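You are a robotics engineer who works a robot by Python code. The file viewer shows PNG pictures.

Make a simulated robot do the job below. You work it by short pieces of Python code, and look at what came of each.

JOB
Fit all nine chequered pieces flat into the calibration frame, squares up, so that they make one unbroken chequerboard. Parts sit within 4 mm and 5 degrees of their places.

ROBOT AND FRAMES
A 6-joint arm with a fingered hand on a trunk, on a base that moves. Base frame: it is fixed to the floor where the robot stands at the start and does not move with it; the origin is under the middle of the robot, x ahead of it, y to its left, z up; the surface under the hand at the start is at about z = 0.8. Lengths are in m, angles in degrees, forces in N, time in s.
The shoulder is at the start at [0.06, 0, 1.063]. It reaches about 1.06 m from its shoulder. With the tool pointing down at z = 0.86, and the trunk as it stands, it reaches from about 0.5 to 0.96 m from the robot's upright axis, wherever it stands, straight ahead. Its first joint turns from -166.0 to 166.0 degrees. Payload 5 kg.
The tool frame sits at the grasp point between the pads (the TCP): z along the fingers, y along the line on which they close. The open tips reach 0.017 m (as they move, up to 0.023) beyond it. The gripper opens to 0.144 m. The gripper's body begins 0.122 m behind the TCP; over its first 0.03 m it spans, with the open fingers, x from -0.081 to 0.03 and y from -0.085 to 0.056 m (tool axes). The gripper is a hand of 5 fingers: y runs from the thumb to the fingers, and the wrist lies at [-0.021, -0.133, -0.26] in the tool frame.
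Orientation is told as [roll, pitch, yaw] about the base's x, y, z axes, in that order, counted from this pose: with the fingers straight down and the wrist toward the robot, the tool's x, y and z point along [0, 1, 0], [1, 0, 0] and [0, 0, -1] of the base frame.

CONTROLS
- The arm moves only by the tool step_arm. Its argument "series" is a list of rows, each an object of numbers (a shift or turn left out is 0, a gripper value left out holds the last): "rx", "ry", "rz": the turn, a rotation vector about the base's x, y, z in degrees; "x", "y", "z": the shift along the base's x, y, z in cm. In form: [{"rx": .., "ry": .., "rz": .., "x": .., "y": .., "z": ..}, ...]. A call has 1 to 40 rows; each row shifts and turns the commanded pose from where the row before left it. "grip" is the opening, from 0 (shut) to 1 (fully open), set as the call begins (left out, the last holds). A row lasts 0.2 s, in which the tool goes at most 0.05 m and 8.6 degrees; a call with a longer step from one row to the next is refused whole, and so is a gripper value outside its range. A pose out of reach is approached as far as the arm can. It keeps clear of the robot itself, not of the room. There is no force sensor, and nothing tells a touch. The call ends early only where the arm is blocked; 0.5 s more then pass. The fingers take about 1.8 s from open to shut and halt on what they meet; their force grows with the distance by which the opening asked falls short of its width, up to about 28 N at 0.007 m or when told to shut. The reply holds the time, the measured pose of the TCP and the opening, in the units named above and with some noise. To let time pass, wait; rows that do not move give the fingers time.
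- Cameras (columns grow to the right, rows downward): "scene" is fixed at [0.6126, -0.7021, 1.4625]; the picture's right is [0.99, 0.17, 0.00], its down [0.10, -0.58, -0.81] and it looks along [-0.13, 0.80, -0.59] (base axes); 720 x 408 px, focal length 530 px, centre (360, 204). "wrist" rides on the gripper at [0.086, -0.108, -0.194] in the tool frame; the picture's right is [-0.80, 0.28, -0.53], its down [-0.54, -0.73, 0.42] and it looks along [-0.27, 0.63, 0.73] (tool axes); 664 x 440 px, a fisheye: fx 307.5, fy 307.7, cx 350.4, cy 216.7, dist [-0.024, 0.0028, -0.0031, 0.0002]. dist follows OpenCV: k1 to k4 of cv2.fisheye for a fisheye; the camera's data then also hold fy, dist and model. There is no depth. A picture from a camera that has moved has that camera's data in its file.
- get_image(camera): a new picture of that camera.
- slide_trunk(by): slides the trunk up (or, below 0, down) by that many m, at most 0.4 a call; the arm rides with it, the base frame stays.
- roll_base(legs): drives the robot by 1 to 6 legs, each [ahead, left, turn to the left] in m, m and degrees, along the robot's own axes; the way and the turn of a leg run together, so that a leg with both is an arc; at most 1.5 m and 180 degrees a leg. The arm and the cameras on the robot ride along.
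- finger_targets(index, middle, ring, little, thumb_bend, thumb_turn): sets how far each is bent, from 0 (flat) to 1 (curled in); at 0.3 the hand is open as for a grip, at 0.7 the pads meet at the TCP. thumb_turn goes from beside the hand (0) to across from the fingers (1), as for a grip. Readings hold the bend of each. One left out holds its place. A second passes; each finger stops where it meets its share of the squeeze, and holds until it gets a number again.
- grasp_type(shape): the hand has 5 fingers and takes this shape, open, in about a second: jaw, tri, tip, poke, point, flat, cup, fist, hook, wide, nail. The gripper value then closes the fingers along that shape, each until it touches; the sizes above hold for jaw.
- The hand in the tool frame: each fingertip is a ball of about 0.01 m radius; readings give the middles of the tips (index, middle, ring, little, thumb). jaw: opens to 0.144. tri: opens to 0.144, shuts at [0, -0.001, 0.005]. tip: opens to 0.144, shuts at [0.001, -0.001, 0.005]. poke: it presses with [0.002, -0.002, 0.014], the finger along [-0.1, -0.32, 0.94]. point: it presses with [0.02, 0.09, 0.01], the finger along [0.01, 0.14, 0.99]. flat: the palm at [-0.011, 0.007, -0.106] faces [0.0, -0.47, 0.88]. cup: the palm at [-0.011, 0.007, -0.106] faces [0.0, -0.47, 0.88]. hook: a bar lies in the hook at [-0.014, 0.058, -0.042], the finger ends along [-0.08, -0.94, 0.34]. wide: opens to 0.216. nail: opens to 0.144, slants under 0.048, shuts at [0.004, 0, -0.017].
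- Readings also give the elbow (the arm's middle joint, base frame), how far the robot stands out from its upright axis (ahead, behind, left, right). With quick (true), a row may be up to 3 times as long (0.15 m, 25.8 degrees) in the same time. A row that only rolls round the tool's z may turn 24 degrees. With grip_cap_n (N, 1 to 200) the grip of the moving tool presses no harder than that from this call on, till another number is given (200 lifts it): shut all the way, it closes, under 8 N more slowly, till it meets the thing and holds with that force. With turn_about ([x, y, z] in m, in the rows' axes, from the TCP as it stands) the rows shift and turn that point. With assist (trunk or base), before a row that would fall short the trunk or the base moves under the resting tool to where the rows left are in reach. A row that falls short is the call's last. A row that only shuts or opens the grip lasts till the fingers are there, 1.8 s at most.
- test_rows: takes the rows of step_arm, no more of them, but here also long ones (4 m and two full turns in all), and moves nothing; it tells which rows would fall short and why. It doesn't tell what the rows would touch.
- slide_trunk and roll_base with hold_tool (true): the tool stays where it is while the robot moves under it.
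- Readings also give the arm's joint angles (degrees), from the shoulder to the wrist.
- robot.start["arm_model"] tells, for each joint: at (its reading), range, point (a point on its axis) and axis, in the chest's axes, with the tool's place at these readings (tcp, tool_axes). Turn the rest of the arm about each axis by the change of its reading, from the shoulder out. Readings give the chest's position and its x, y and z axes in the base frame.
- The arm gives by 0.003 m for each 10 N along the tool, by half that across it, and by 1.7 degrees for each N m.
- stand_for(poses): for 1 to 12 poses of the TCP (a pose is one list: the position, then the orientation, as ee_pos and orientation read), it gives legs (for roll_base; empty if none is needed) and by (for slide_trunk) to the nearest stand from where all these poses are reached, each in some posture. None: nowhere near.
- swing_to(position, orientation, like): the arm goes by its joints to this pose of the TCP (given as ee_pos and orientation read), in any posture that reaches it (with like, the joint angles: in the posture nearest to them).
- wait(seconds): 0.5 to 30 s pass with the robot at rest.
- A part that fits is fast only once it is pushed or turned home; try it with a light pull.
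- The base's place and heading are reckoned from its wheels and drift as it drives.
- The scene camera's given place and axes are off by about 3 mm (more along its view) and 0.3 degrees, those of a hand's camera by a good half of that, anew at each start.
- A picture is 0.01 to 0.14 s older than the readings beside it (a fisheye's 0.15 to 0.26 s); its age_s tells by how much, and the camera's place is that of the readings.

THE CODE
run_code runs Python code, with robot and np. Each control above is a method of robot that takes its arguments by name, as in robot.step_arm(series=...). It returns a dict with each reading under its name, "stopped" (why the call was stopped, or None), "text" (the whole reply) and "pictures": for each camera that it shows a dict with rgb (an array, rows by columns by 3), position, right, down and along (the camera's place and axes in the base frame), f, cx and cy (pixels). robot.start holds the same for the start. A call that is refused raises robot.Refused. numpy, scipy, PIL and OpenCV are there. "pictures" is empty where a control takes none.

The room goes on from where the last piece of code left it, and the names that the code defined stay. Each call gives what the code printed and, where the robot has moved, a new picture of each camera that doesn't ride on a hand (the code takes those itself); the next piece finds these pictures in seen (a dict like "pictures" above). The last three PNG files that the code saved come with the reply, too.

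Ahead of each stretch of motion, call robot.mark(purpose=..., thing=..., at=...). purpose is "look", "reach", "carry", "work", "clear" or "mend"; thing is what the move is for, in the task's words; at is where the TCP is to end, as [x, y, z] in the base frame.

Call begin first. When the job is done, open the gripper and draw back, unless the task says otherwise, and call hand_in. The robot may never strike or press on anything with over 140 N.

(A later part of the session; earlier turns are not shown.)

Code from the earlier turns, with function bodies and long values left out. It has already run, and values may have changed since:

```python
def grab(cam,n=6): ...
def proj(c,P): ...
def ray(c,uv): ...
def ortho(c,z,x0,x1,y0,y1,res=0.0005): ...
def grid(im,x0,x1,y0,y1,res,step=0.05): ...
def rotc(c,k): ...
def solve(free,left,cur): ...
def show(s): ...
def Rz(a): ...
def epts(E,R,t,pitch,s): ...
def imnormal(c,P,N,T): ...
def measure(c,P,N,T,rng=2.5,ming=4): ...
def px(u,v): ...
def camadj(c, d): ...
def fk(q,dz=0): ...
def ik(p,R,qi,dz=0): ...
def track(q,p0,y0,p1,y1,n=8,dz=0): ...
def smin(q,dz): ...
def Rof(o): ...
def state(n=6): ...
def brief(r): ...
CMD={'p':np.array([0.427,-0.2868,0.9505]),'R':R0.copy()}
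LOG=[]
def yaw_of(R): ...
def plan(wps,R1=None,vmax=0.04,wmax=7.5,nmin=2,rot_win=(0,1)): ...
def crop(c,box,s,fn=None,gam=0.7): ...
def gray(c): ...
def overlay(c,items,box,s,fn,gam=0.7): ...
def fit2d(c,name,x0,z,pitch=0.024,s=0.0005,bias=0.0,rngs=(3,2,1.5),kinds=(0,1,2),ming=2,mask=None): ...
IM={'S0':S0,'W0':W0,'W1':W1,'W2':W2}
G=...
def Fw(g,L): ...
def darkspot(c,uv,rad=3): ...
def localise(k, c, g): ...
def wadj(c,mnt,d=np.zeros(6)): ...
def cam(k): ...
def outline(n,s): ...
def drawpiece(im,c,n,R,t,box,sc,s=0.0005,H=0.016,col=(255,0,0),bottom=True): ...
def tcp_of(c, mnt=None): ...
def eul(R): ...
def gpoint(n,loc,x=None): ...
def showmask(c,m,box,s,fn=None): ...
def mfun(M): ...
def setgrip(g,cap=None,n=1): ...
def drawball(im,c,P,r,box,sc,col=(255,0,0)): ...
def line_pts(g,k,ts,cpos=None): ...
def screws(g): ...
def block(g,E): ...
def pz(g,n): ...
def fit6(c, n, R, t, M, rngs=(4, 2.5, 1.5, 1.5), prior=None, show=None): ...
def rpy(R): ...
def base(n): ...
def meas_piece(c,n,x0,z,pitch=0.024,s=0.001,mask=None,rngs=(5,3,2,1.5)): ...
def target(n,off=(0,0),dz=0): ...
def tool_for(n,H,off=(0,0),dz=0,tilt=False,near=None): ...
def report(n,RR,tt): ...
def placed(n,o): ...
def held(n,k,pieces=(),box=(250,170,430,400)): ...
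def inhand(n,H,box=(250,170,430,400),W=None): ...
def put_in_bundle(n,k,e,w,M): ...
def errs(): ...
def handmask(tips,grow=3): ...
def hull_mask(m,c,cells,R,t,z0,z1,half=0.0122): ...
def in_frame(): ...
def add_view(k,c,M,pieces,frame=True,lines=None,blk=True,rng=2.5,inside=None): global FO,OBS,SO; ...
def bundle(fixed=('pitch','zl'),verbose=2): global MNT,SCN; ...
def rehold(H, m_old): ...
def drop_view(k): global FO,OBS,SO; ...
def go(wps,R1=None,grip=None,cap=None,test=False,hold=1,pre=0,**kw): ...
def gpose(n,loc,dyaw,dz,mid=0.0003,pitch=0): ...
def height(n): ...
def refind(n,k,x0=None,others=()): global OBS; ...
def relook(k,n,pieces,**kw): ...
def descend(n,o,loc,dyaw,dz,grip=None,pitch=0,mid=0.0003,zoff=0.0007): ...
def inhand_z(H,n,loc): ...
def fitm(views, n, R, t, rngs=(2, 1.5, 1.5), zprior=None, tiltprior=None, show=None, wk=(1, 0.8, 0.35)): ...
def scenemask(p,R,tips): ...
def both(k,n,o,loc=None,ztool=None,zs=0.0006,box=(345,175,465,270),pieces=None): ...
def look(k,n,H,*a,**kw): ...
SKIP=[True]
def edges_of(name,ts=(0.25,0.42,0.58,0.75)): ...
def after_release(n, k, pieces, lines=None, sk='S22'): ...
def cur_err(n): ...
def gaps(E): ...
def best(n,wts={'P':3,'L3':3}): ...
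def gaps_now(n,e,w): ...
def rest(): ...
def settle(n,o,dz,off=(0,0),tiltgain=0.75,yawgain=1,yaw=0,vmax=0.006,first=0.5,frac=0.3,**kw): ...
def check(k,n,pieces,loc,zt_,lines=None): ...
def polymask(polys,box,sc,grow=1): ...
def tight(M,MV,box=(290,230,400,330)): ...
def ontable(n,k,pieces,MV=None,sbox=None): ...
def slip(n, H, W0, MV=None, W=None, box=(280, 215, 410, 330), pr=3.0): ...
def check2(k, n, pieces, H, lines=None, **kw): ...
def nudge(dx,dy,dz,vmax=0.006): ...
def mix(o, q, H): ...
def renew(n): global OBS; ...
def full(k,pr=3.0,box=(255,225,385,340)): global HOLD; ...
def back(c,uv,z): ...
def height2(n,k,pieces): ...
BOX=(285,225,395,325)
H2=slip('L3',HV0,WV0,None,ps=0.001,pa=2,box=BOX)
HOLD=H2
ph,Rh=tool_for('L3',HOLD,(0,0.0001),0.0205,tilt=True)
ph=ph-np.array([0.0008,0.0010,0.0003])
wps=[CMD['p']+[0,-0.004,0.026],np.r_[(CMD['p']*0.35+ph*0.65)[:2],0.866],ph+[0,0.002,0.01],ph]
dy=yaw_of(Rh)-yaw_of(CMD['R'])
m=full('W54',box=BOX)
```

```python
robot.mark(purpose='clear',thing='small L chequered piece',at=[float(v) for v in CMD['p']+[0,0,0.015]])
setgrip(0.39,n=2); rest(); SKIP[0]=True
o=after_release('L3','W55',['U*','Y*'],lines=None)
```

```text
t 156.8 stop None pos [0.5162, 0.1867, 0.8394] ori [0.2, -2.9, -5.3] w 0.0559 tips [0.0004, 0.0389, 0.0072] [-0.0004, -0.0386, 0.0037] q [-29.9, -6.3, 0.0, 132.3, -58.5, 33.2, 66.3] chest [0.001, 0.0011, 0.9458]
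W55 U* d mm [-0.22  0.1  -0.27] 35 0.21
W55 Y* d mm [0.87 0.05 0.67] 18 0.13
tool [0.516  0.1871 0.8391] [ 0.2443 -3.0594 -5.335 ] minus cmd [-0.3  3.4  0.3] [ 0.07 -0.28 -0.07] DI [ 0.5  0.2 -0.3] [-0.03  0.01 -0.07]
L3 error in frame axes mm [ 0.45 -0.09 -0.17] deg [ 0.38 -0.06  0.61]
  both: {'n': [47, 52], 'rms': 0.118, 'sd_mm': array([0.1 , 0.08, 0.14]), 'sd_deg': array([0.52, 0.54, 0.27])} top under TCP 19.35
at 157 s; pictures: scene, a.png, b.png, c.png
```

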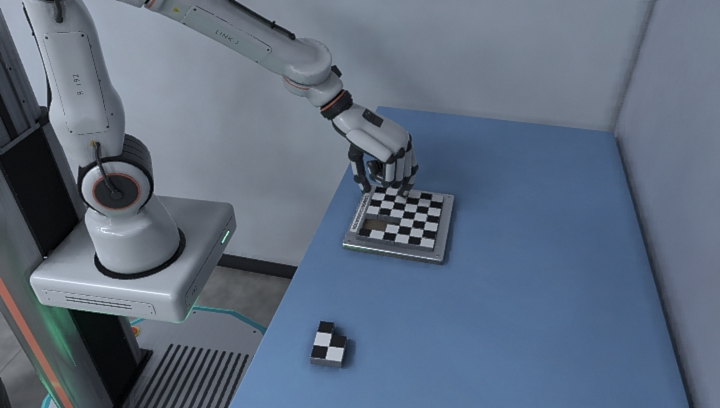

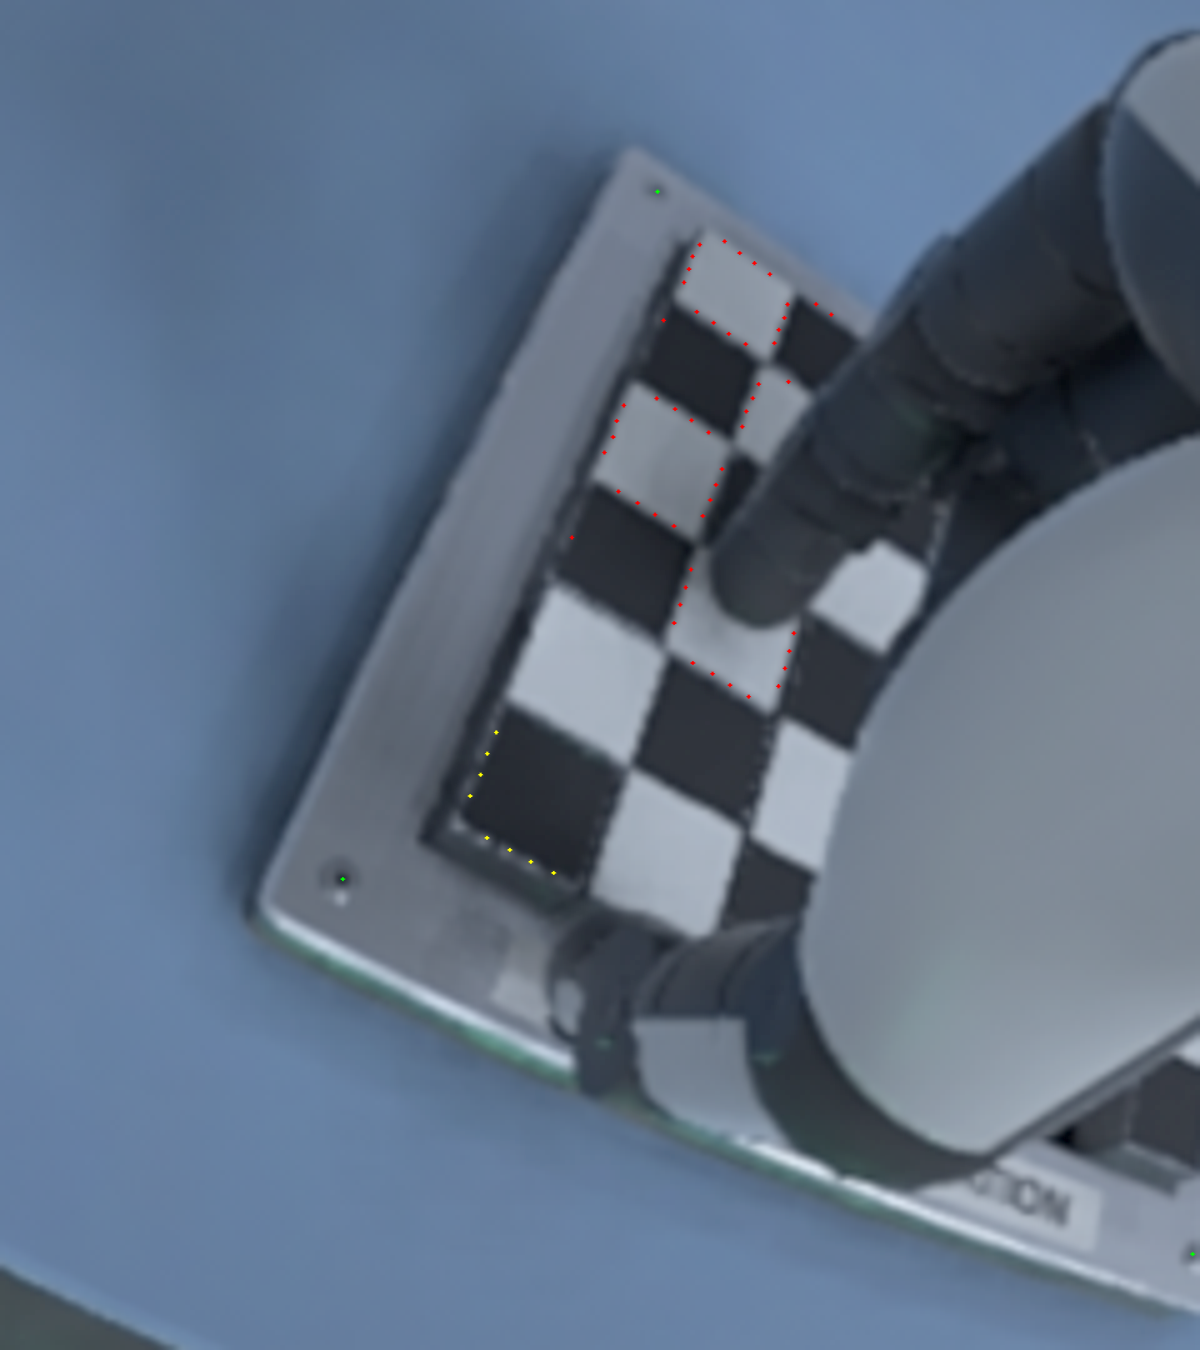

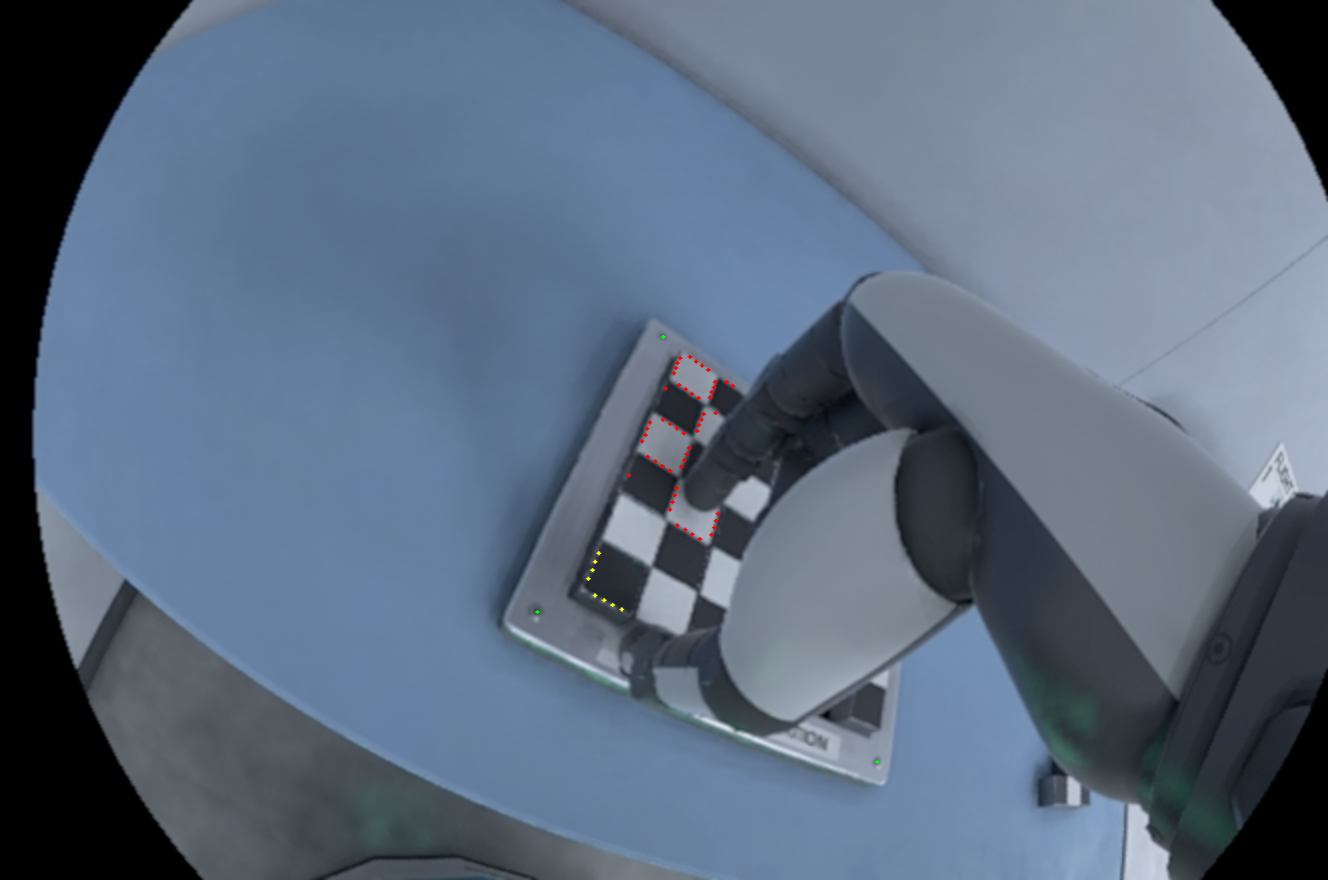

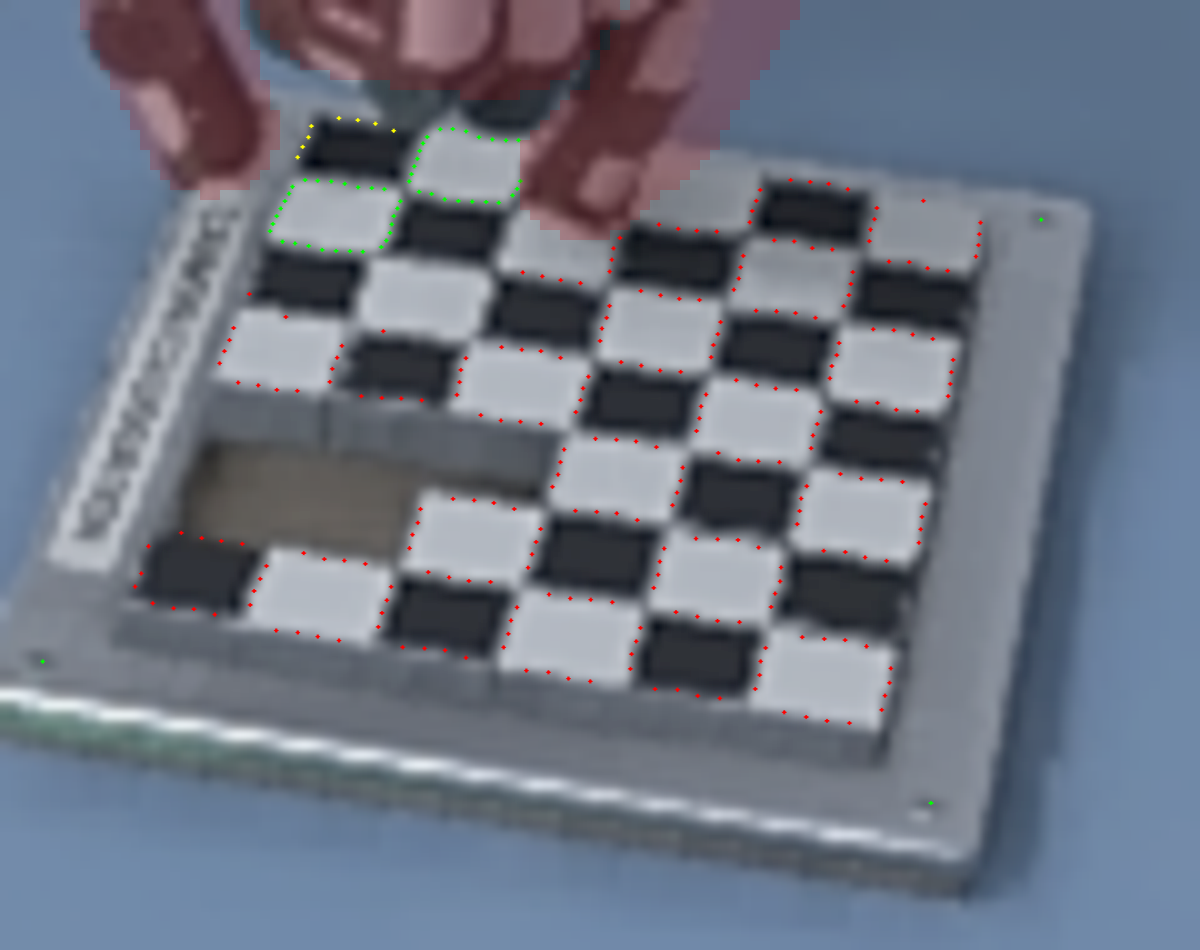

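```python
put_in_bundle('L3','W55',o['e'],o['w'],o['M'])
CUR='P'; LOC=(0.5,0.8); MV=None
pg,Rg=gpose('P',LOC,0,0.007,pitch=-1.7,mid=0.0); print(pg,eul(Rg))
hov=pg+[0,0,0.022]-np.array([0.0008,0.0,0.0003])
p1=CMD['p']+[0,0,0.012]
wps=[p1+[0,-0.02,0.014],(p1+hov)/2+[0.015,0,0.02],hov+[0,0.03,0.012],hov]
go([p1]+wps+[pg],Rg,test=True)
go([p1],CMD['R'],vmax=0.012,hold=0,nmin=1)
robot.mark(purpose='reach',thing='P-shaped chequered piece',at=[float(v) for v in pg])
go(wps,Rg,grip=0.44,hold=0); rest()
SKIP[0]=False
o=look('W56',None,None,['P','N*','T*'],dob=False,lines=[],blk=False)
```

```text
[ 0.4828 -0.1977  0.8222] [ 0.     -1.7     0.8693]
13 every row is in reach
t 158.1 stop None pos [0.5162, 0.1848, 0.8505] ori [0.3, -2.9, -5.3] w 0.056 tips [0.0004, 0.0389, 0.0072] [-0.0004, -0.0386, 0.0037] q [-29.8, -7.5, 0.0, 131.7, -56.4, 34.6, 63.2] chest [0.001, 0.001, 0.9458]
   cmd [0.5163 0.1837 0.8507] yaw -5.26 meas-cmd mm [-0.1  1.1 -0.2] rows 2
t 161.7 stop None pos [0.482, -0.1936, 0.841] ori [0.0, -1.7, 0.6] w 0.0621 tips [-0.0007, 0.0422, 0.0061] [-0.0005, -0.0433, 0.004] q [37.6, -6.9, 0.0, 131.8, 37.5, 36.8, -83.4] chest [0.0005, 0.0006, 0.9458]
   cmd [ 0.482  -0.1977  0.8439] yaw 0.87 meas-cmd mm [ 0.   4.1 -2.9] rows 13
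W56 P d mm [-0.05 -0.03 -0.11] 42 0.21
W56 N* d mm [-0.06  0.06  0.13] 48 0.16
W56 T* d mm [-0.02  0.08 -0.15] 52 0.13
tool [ 0.4816 -0.1944  0.8428] [-0.0869 -1.5112  0.7504] minus cmd [-0.3  3.3 -1.1] [-0.09  0.19 -0.12] DI [ 0.2  0.1 -0.1] [ 0.07  0.01 -0.02]
at 162 s; pictures: scene, a.png, b.png
```

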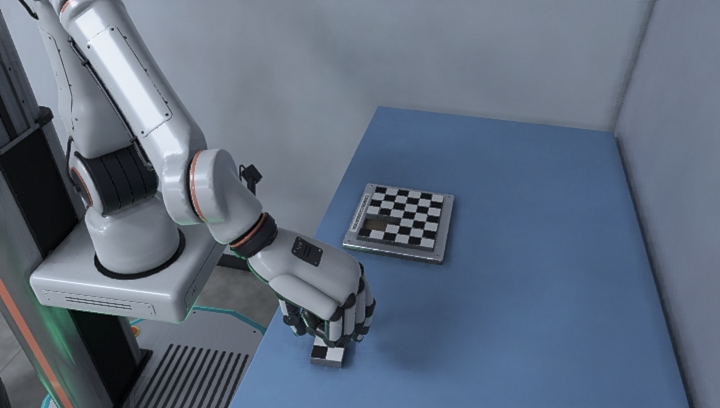

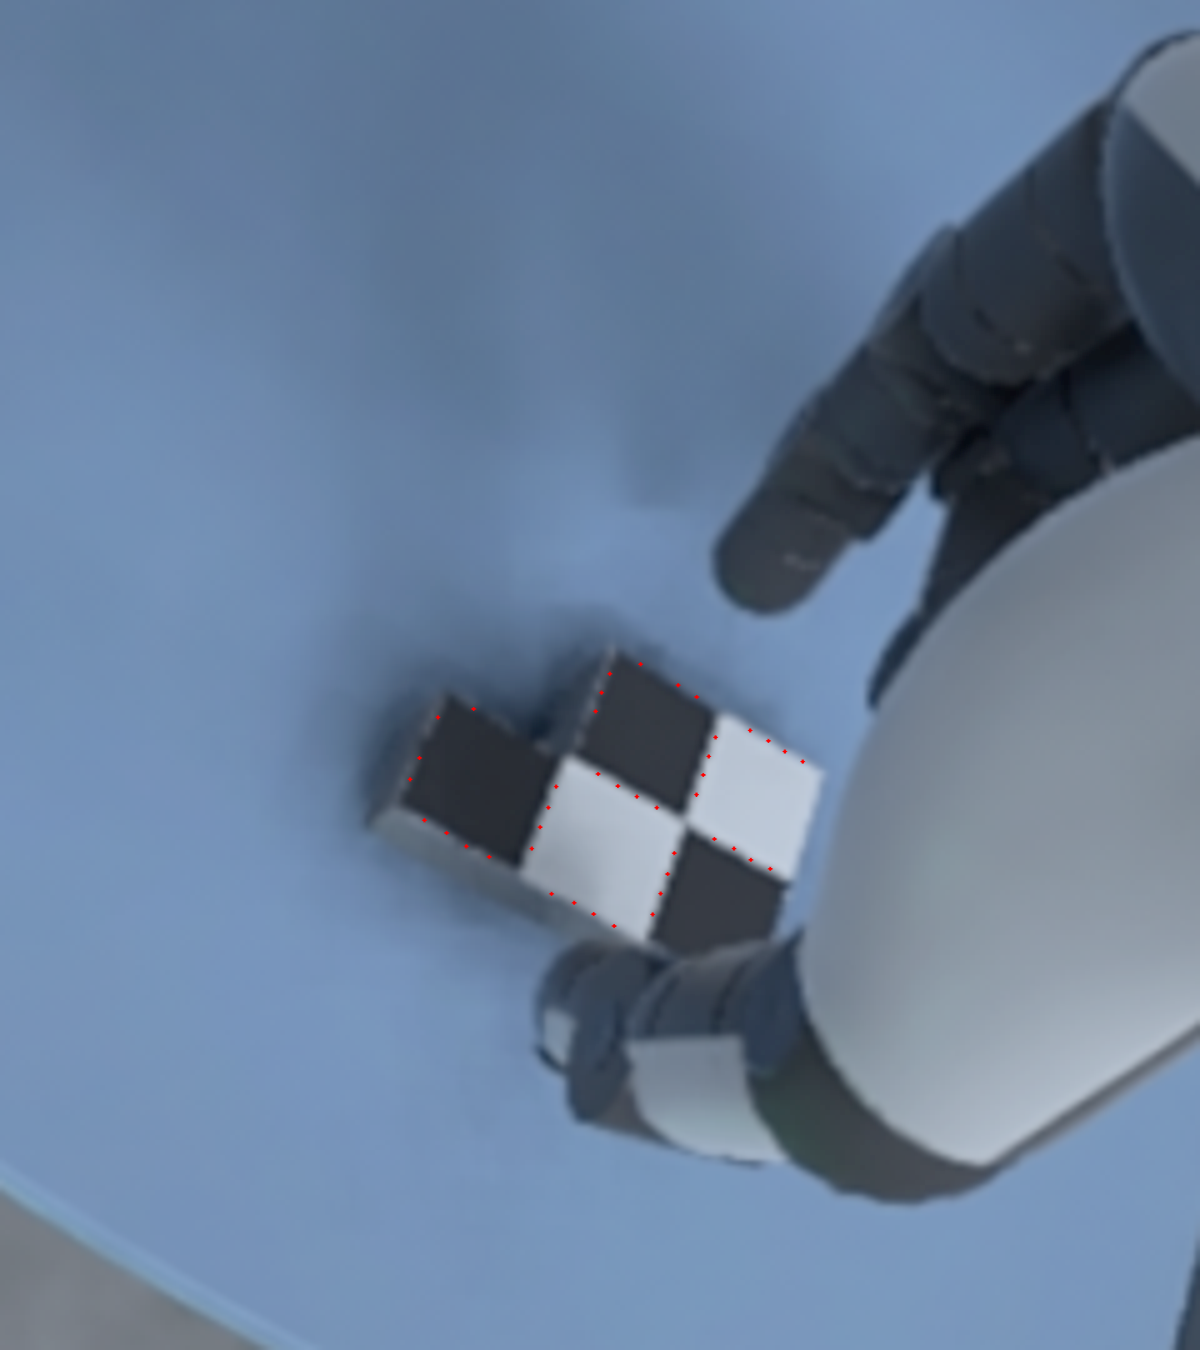

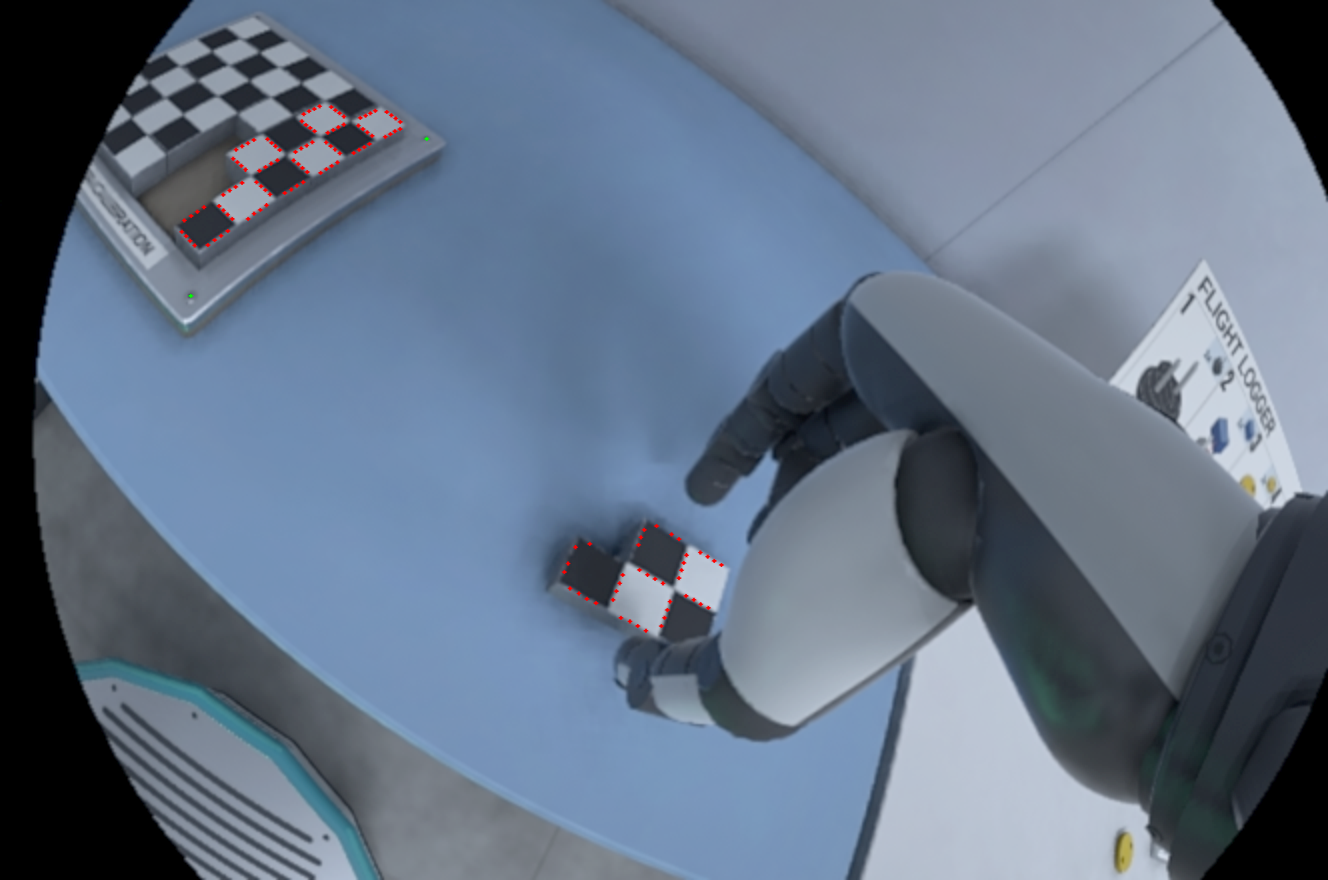

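```python
descend('P',o,LOC,0,0.007,pitch=-1.7,mid=0.0,zoff=-0.0005); rest()
o=height2('P','W57',['P','N*','T*']); height('P')
```

```text
descend mm [  1.1  -3.4 -21.2] to [ 0.4828 -0.1977  0.8222]
t 163.5 stop None pos [0.4821, -0.1983, 0.8226] ori [0.1, -1.8, 0.8] w 0.0621 tips [-0.0007, 0.0422, 0.0061] [-0.0005, -0.0433, 0.004] q [38.3, -4.4, 0.0, 132.7, 43.0, 35.0, -89.3] chest [0.0005, 0.0005, 0.9458]
   cmd [ 0.4831 -0.2011  0.8227] yaw 0.97 meas-cmd mm [-1.   2.8 -0.1] rows 6
W57 P d mm [-0.02 -0.01  0.01] 43 0.22
W57 N* d mm [-0.02  0.    0.07] 48 0.13
W57 T* d mm [-0.01  0.05 -0.08] 52 0.12
tool [ 0.4822 -0.1983  0.8226] [-0.0141 -1.7584  1.038 ] minus cmd [-0.9  2.8 -0.1] [-0.1   0.13  0.07] DI [-0.7 -0.6  0.4] [-0.02  0.13  0.11]
TCP over top 7.42 (reading 7.58)
tips in piece mm [array([53.6, 17.8,  2.6]), array([-31.9,  17.8,   2.1])]
TCP over top mm: by picture 7.5, by reading 7.6, by camera pose 7.2
tips in piece mm [array([53.7, 17.8,  2.5]), array([-31.8,  17.7,   1.8])]
at 164 s; pictures: scene, a.png, b.png
```

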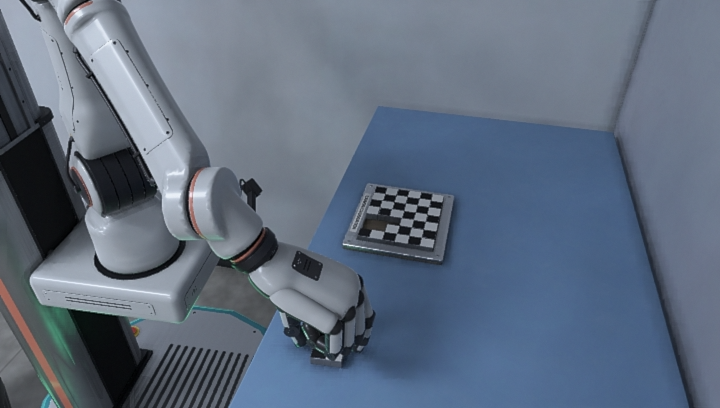

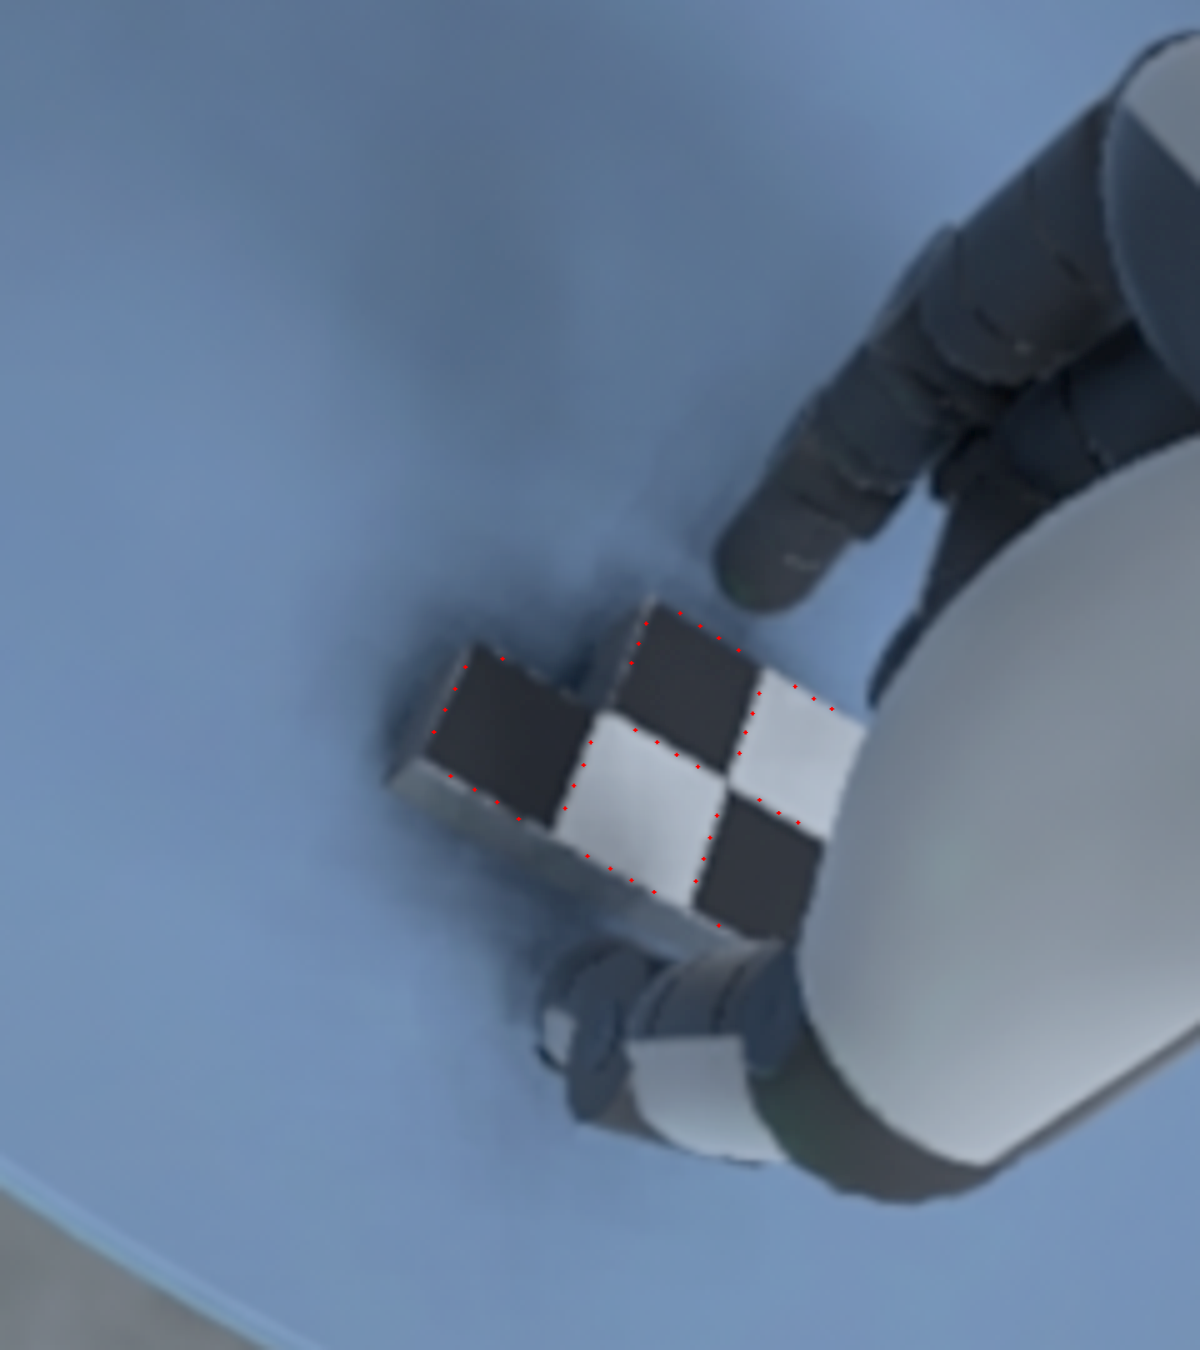

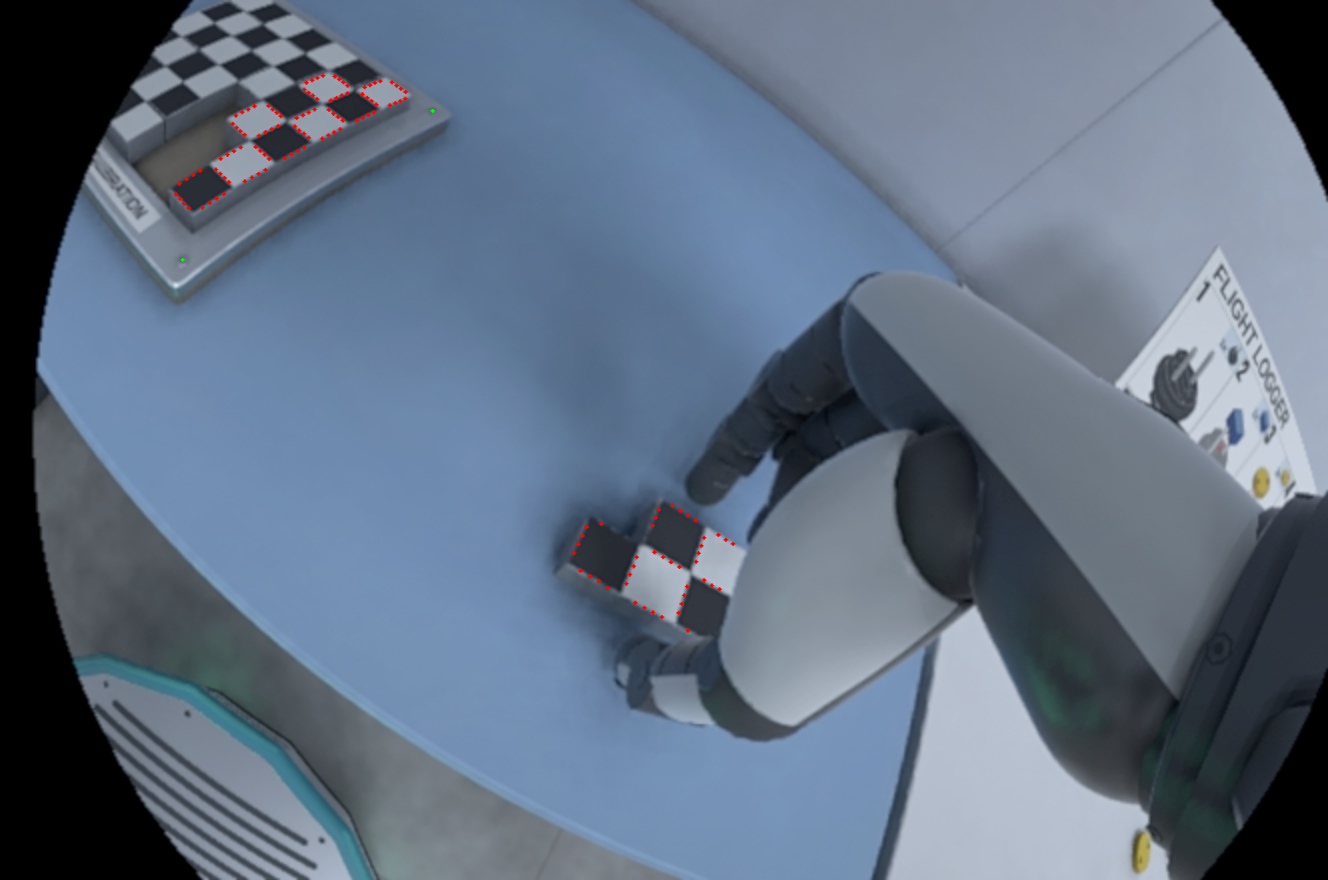

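```python
setgrip(0,10); rest(); HOLD,Wg,Mg=held('P','Wg')
o=look('W58',None,None,['N*','T*'],dob=False,lines=[],blk=False,W=grab('wrist',24)); WV0=IM['W58']
for zp,tp_ in ((None,None),((LOC,G['zt'],0.0003),None),((LOC,G['zt'],0.0003),0.15)):
    sh=[]; RR,tt,info=fitm([(o['c'],o['M'],G['bW'],1)],'P',o['R']@HOLD[0],o['p']+o['R']@HOLD[1],zprior=zp,tiltprior=tp_,show=sh); print(rpy(RR),np.round((tt[2]-G['zt'])*1000,2),info)
HT=(o['R'].T@RR,o['R'].T@(tt-o['p'])); print('top under TCP',inhand_z(HT,'P',LOC),[np.round((np.array(LOG[-1]['fingertips'][i])-HT[1])@HT[0]*1000,1) for i in (0,4)])
BOX=(270,225,395,335); overlay(WV0,[(sh[0],(0,255,0))],BOX,9,'a.png');
```

```text
t 165.3 stop None pos [0.4822, -0.1984, 0.823] ori [0.1, -1.8, 0.8] w 0.0419 tips [-0.0004, 0.03, 0.0058] [0.0003, -0.0336, 0.0039] q [38.3, -4.4, 0.0, 132.7, 43.0, 35.0, -89.3] chest [0.0005, 0.0005, 0.9458]
tool [ 0.4831 -0.1978  0.8224] [ 0.0012 -1.8794  0.9321] piece [-0.11 -1.06  0.45] top over its rest mm -0.89 moved [-0.6  0.3 -0.4] {'n': 62, 'rms': 0.056, 'sd_mm': array([0.88, 0.61, 1.52]), 'sd_deg': array([0.88, 0.66, 0.27])}
tips in piece mm [array([41.5, 18.7,  3.7]), array([-21.2,  19. ,   3.7])]
W58 N* d mm [-0.   -0.    0.06] 48 0.14
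W58 T* d mm [-0.04  0.    0.05] 52 0.12
tool [ 0.482  -0.1981  0.8223] [ 0.0055 -1.793   0.9636] minus cmd [-1.1  3.  -0.4] [-0.08  0.1  -0.01] DI [-0.9 -0.3  0. ] [0.   0.09 0.03]
[-0.07 -0.96  0.5 ] -1.11 {'n': [62], 'rms': 0.054, 'sd_mm': array([1.01, 0.71, 1.76]), 'sd_deg': array([1.  , 0.76, 0.32])}
[ 0.29 -0.82  0.56] -0.29 {'n': [62], 'rms': 0.058, 'sd_mm': array([0.19, 0.14, 0.3 ]), 'sd_deg': array([0.73, 0.72, 0.29])}
[-0.01 -0.04  0.42] 0.01 {'n': [62], 'rms': 0.073, 'sd_mm': array([0.19, 0.13, 0.29]), 'sd_deg': array([0.15, 0.17, 0.25])}
top under TCP 0.006982907715248931 [array([42. , 18.3,  3.1]), array([-20.7,  18.5,   2.1])]
at 166 s; pictures: scene, b.png, a.png
```

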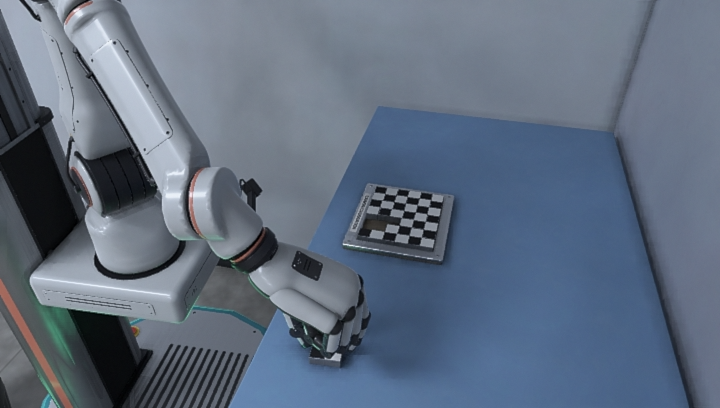

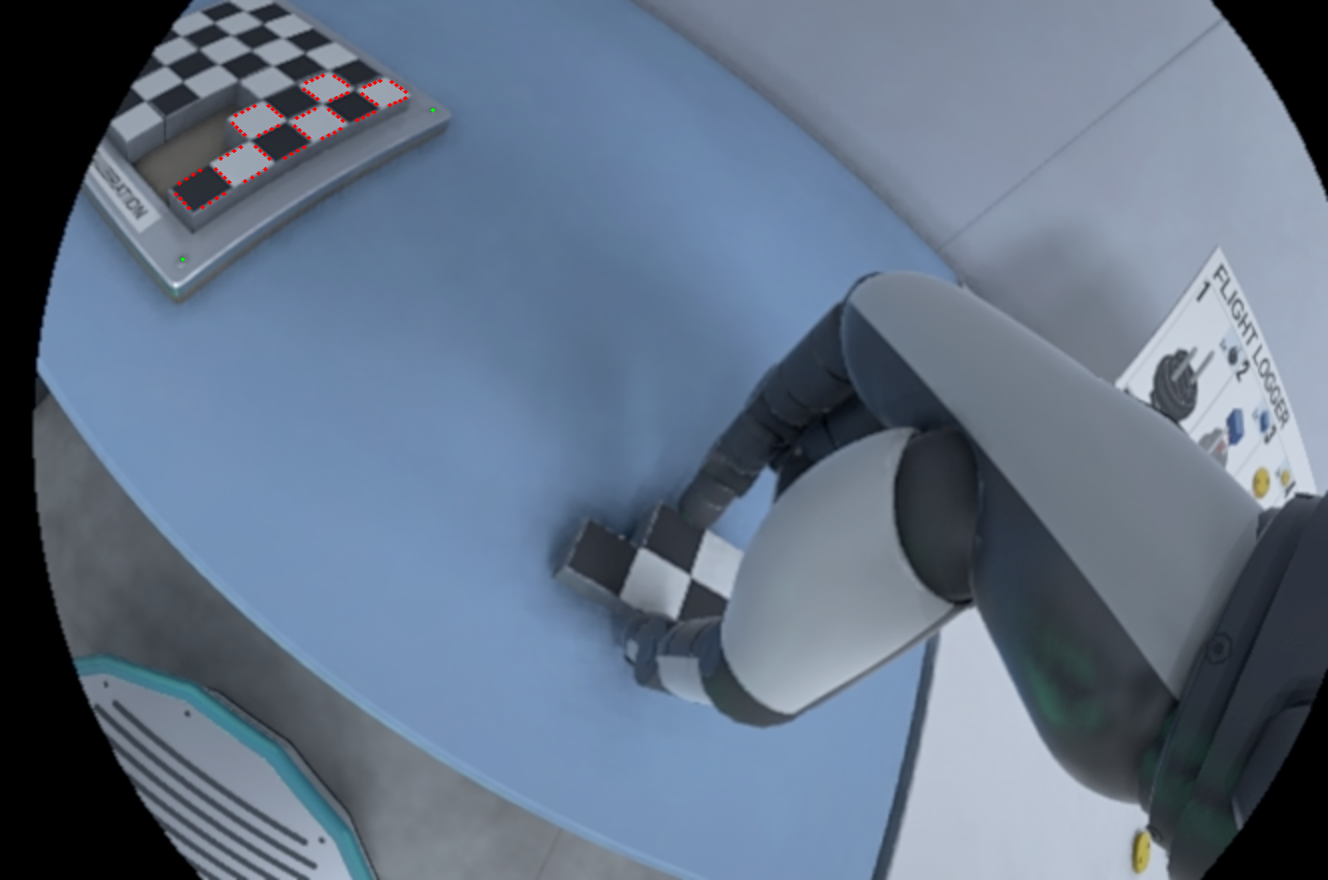

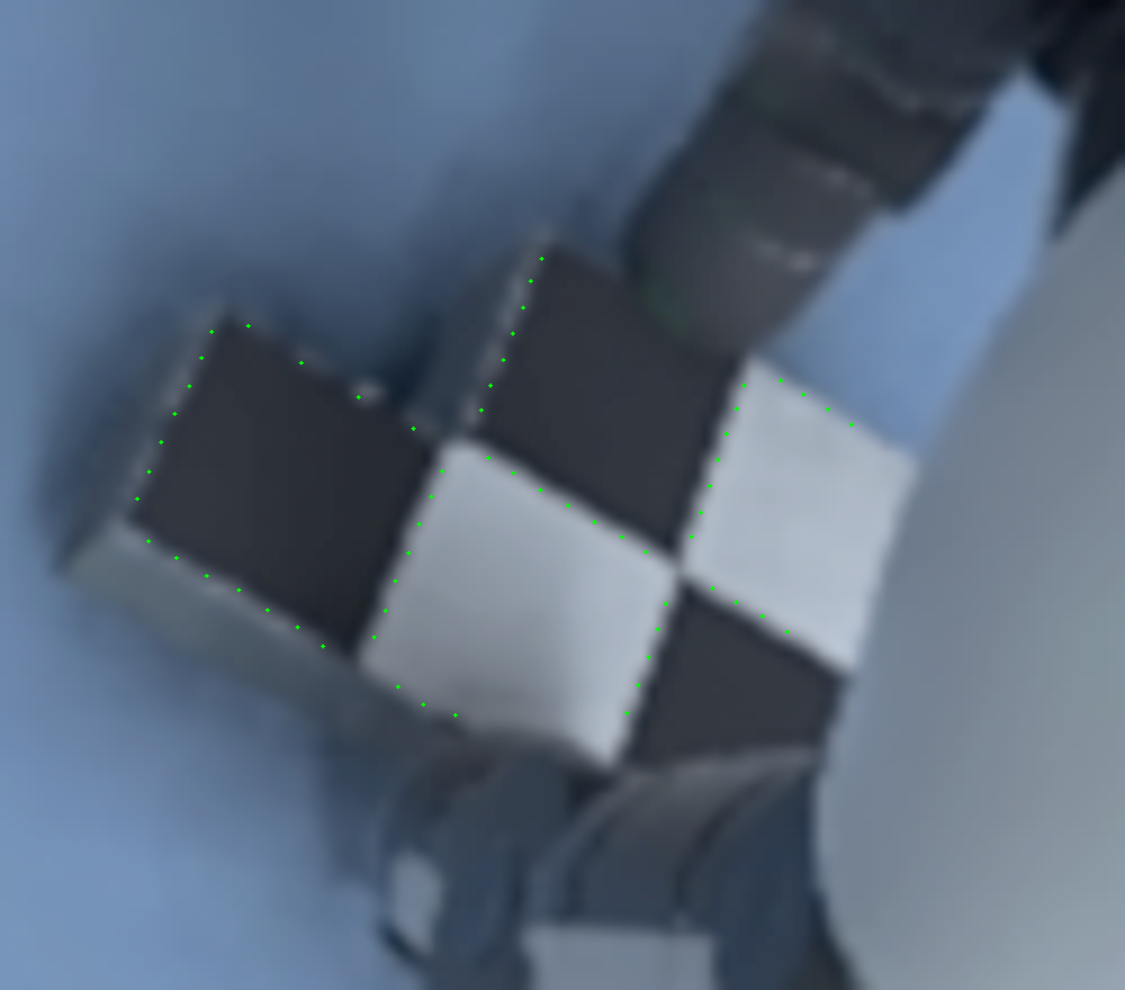

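```python
print(LOG[-1]['fingertips'][0],LOG[-1]['fingertips'][4],LOG[-1]['width'])
HV0=HOLD=HT
pt,Rt=tool_for('P',HOLD,(0,0),0.0115,tilt=True); print(pt,eul(Rt))
robot.mark(purpose='carry',thing='P-shaped chequered piece',at=[float(v) for v in pt])
go([CMD['p']+[0,0,0.012]],CMD['R'],vmax=0.006,hold=0); rest()
H2=slip('P',HV0,WV0,None,ps=0.001,pa=2,box=BOX)
```

```text
[-0.0005, 0.0291, 0.0048] [0.0003, -0.0336, 0.0039] 0.0427
[0.5159 0.0965 0.8387] [  0.02    -1.7482 -94.0459]
t 166.9 stop None pos [0.4823, -0.1985, 0.8355] ori [0.1, -1.8, 0.8] w 0.0422 tips [-0.0013, 0.0289, 0.0049] [0.0003, -0.0336, 0.0039] q [38.3, -5.6, 0.0, 131.9, 40.0, 36.5, -86.6] chest [0.0005, 0.0005, 0.9458]
   cmd [ 0.4831 -0.2011  0.8347] yaw 0.97 meas-cmd mm [-0.8  2.6  0.8] rows 3
slip in tool mm [-0.34  0.24  0.36] deg [-0.28 -0.39  0.52] sd [0.28 0.34 0.12] n 56 rms 0.081
at 167 s; pictures: scene, a.png
```

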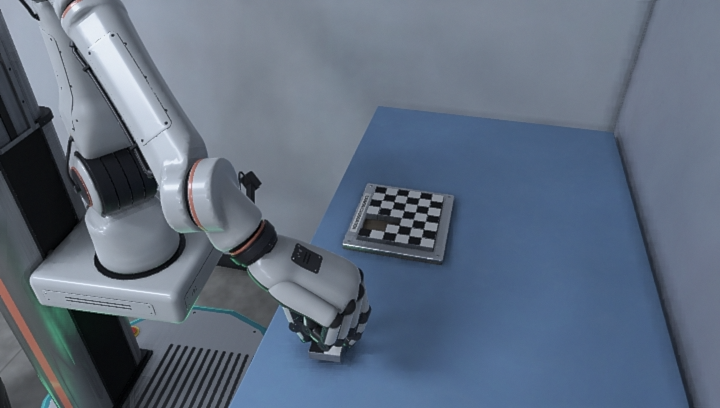

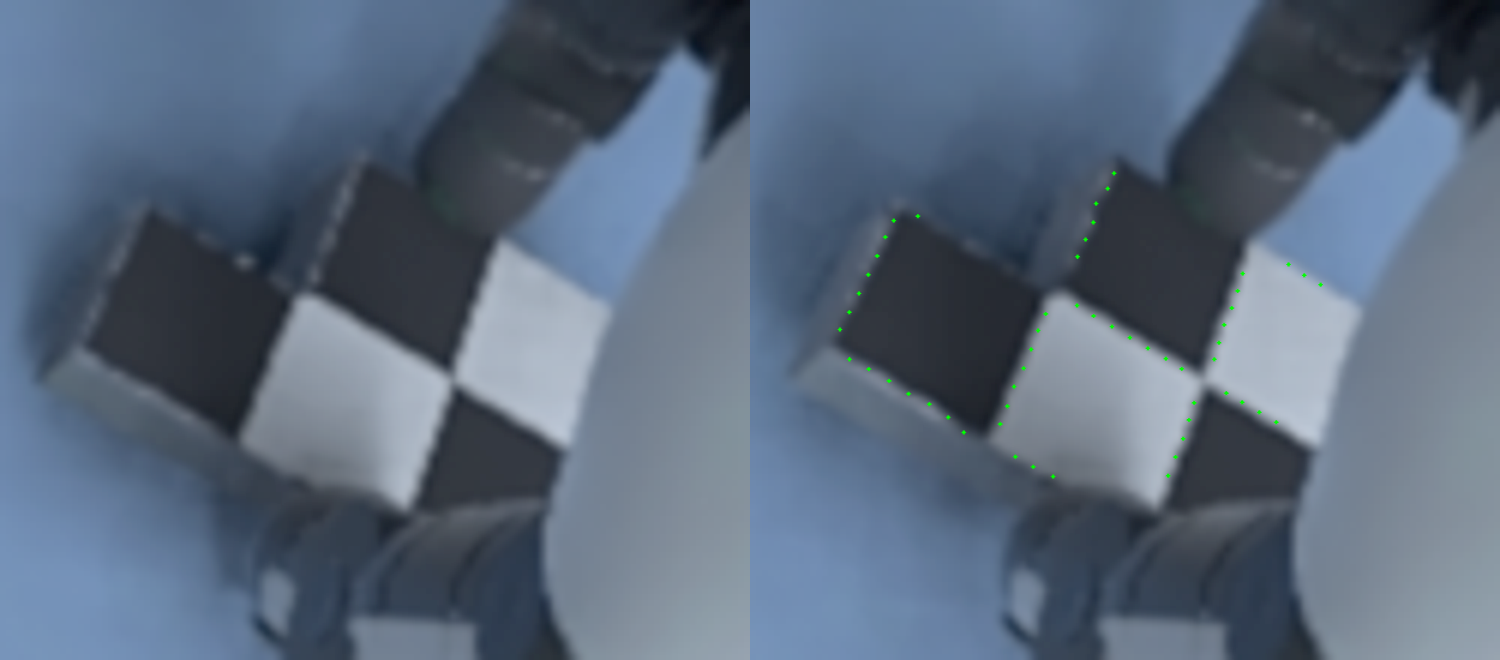

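```python
r=robot.wait(seconds=1.0); LOG.append(r); brief(r)
H2=slip('P',HV0,WV0,None,ps=0.001,pa=2,box=BOX)
```

```text
t 168.4 stop None pos [0.4822, -0.1984, 0.8353] ori [0.1, -1.8, 0.8] w 0.0402 tips [-0.0012, 0.0298, 0.0049] [-0.0015, -0.0325, 0.004] q [38.3, -5.6, 0.0, 131.9, 40.0, 36.5, -86.6] chest [0.0005, 0.0005, 0.9458]
slip in tool mm [-0.26 -0.06 -0.23] deg [-0.28 -0.64 -0.32] sd [0.29 0.33 0.11] n 59 rms 0.093
at 168 s; pictures: scene, a.png
```

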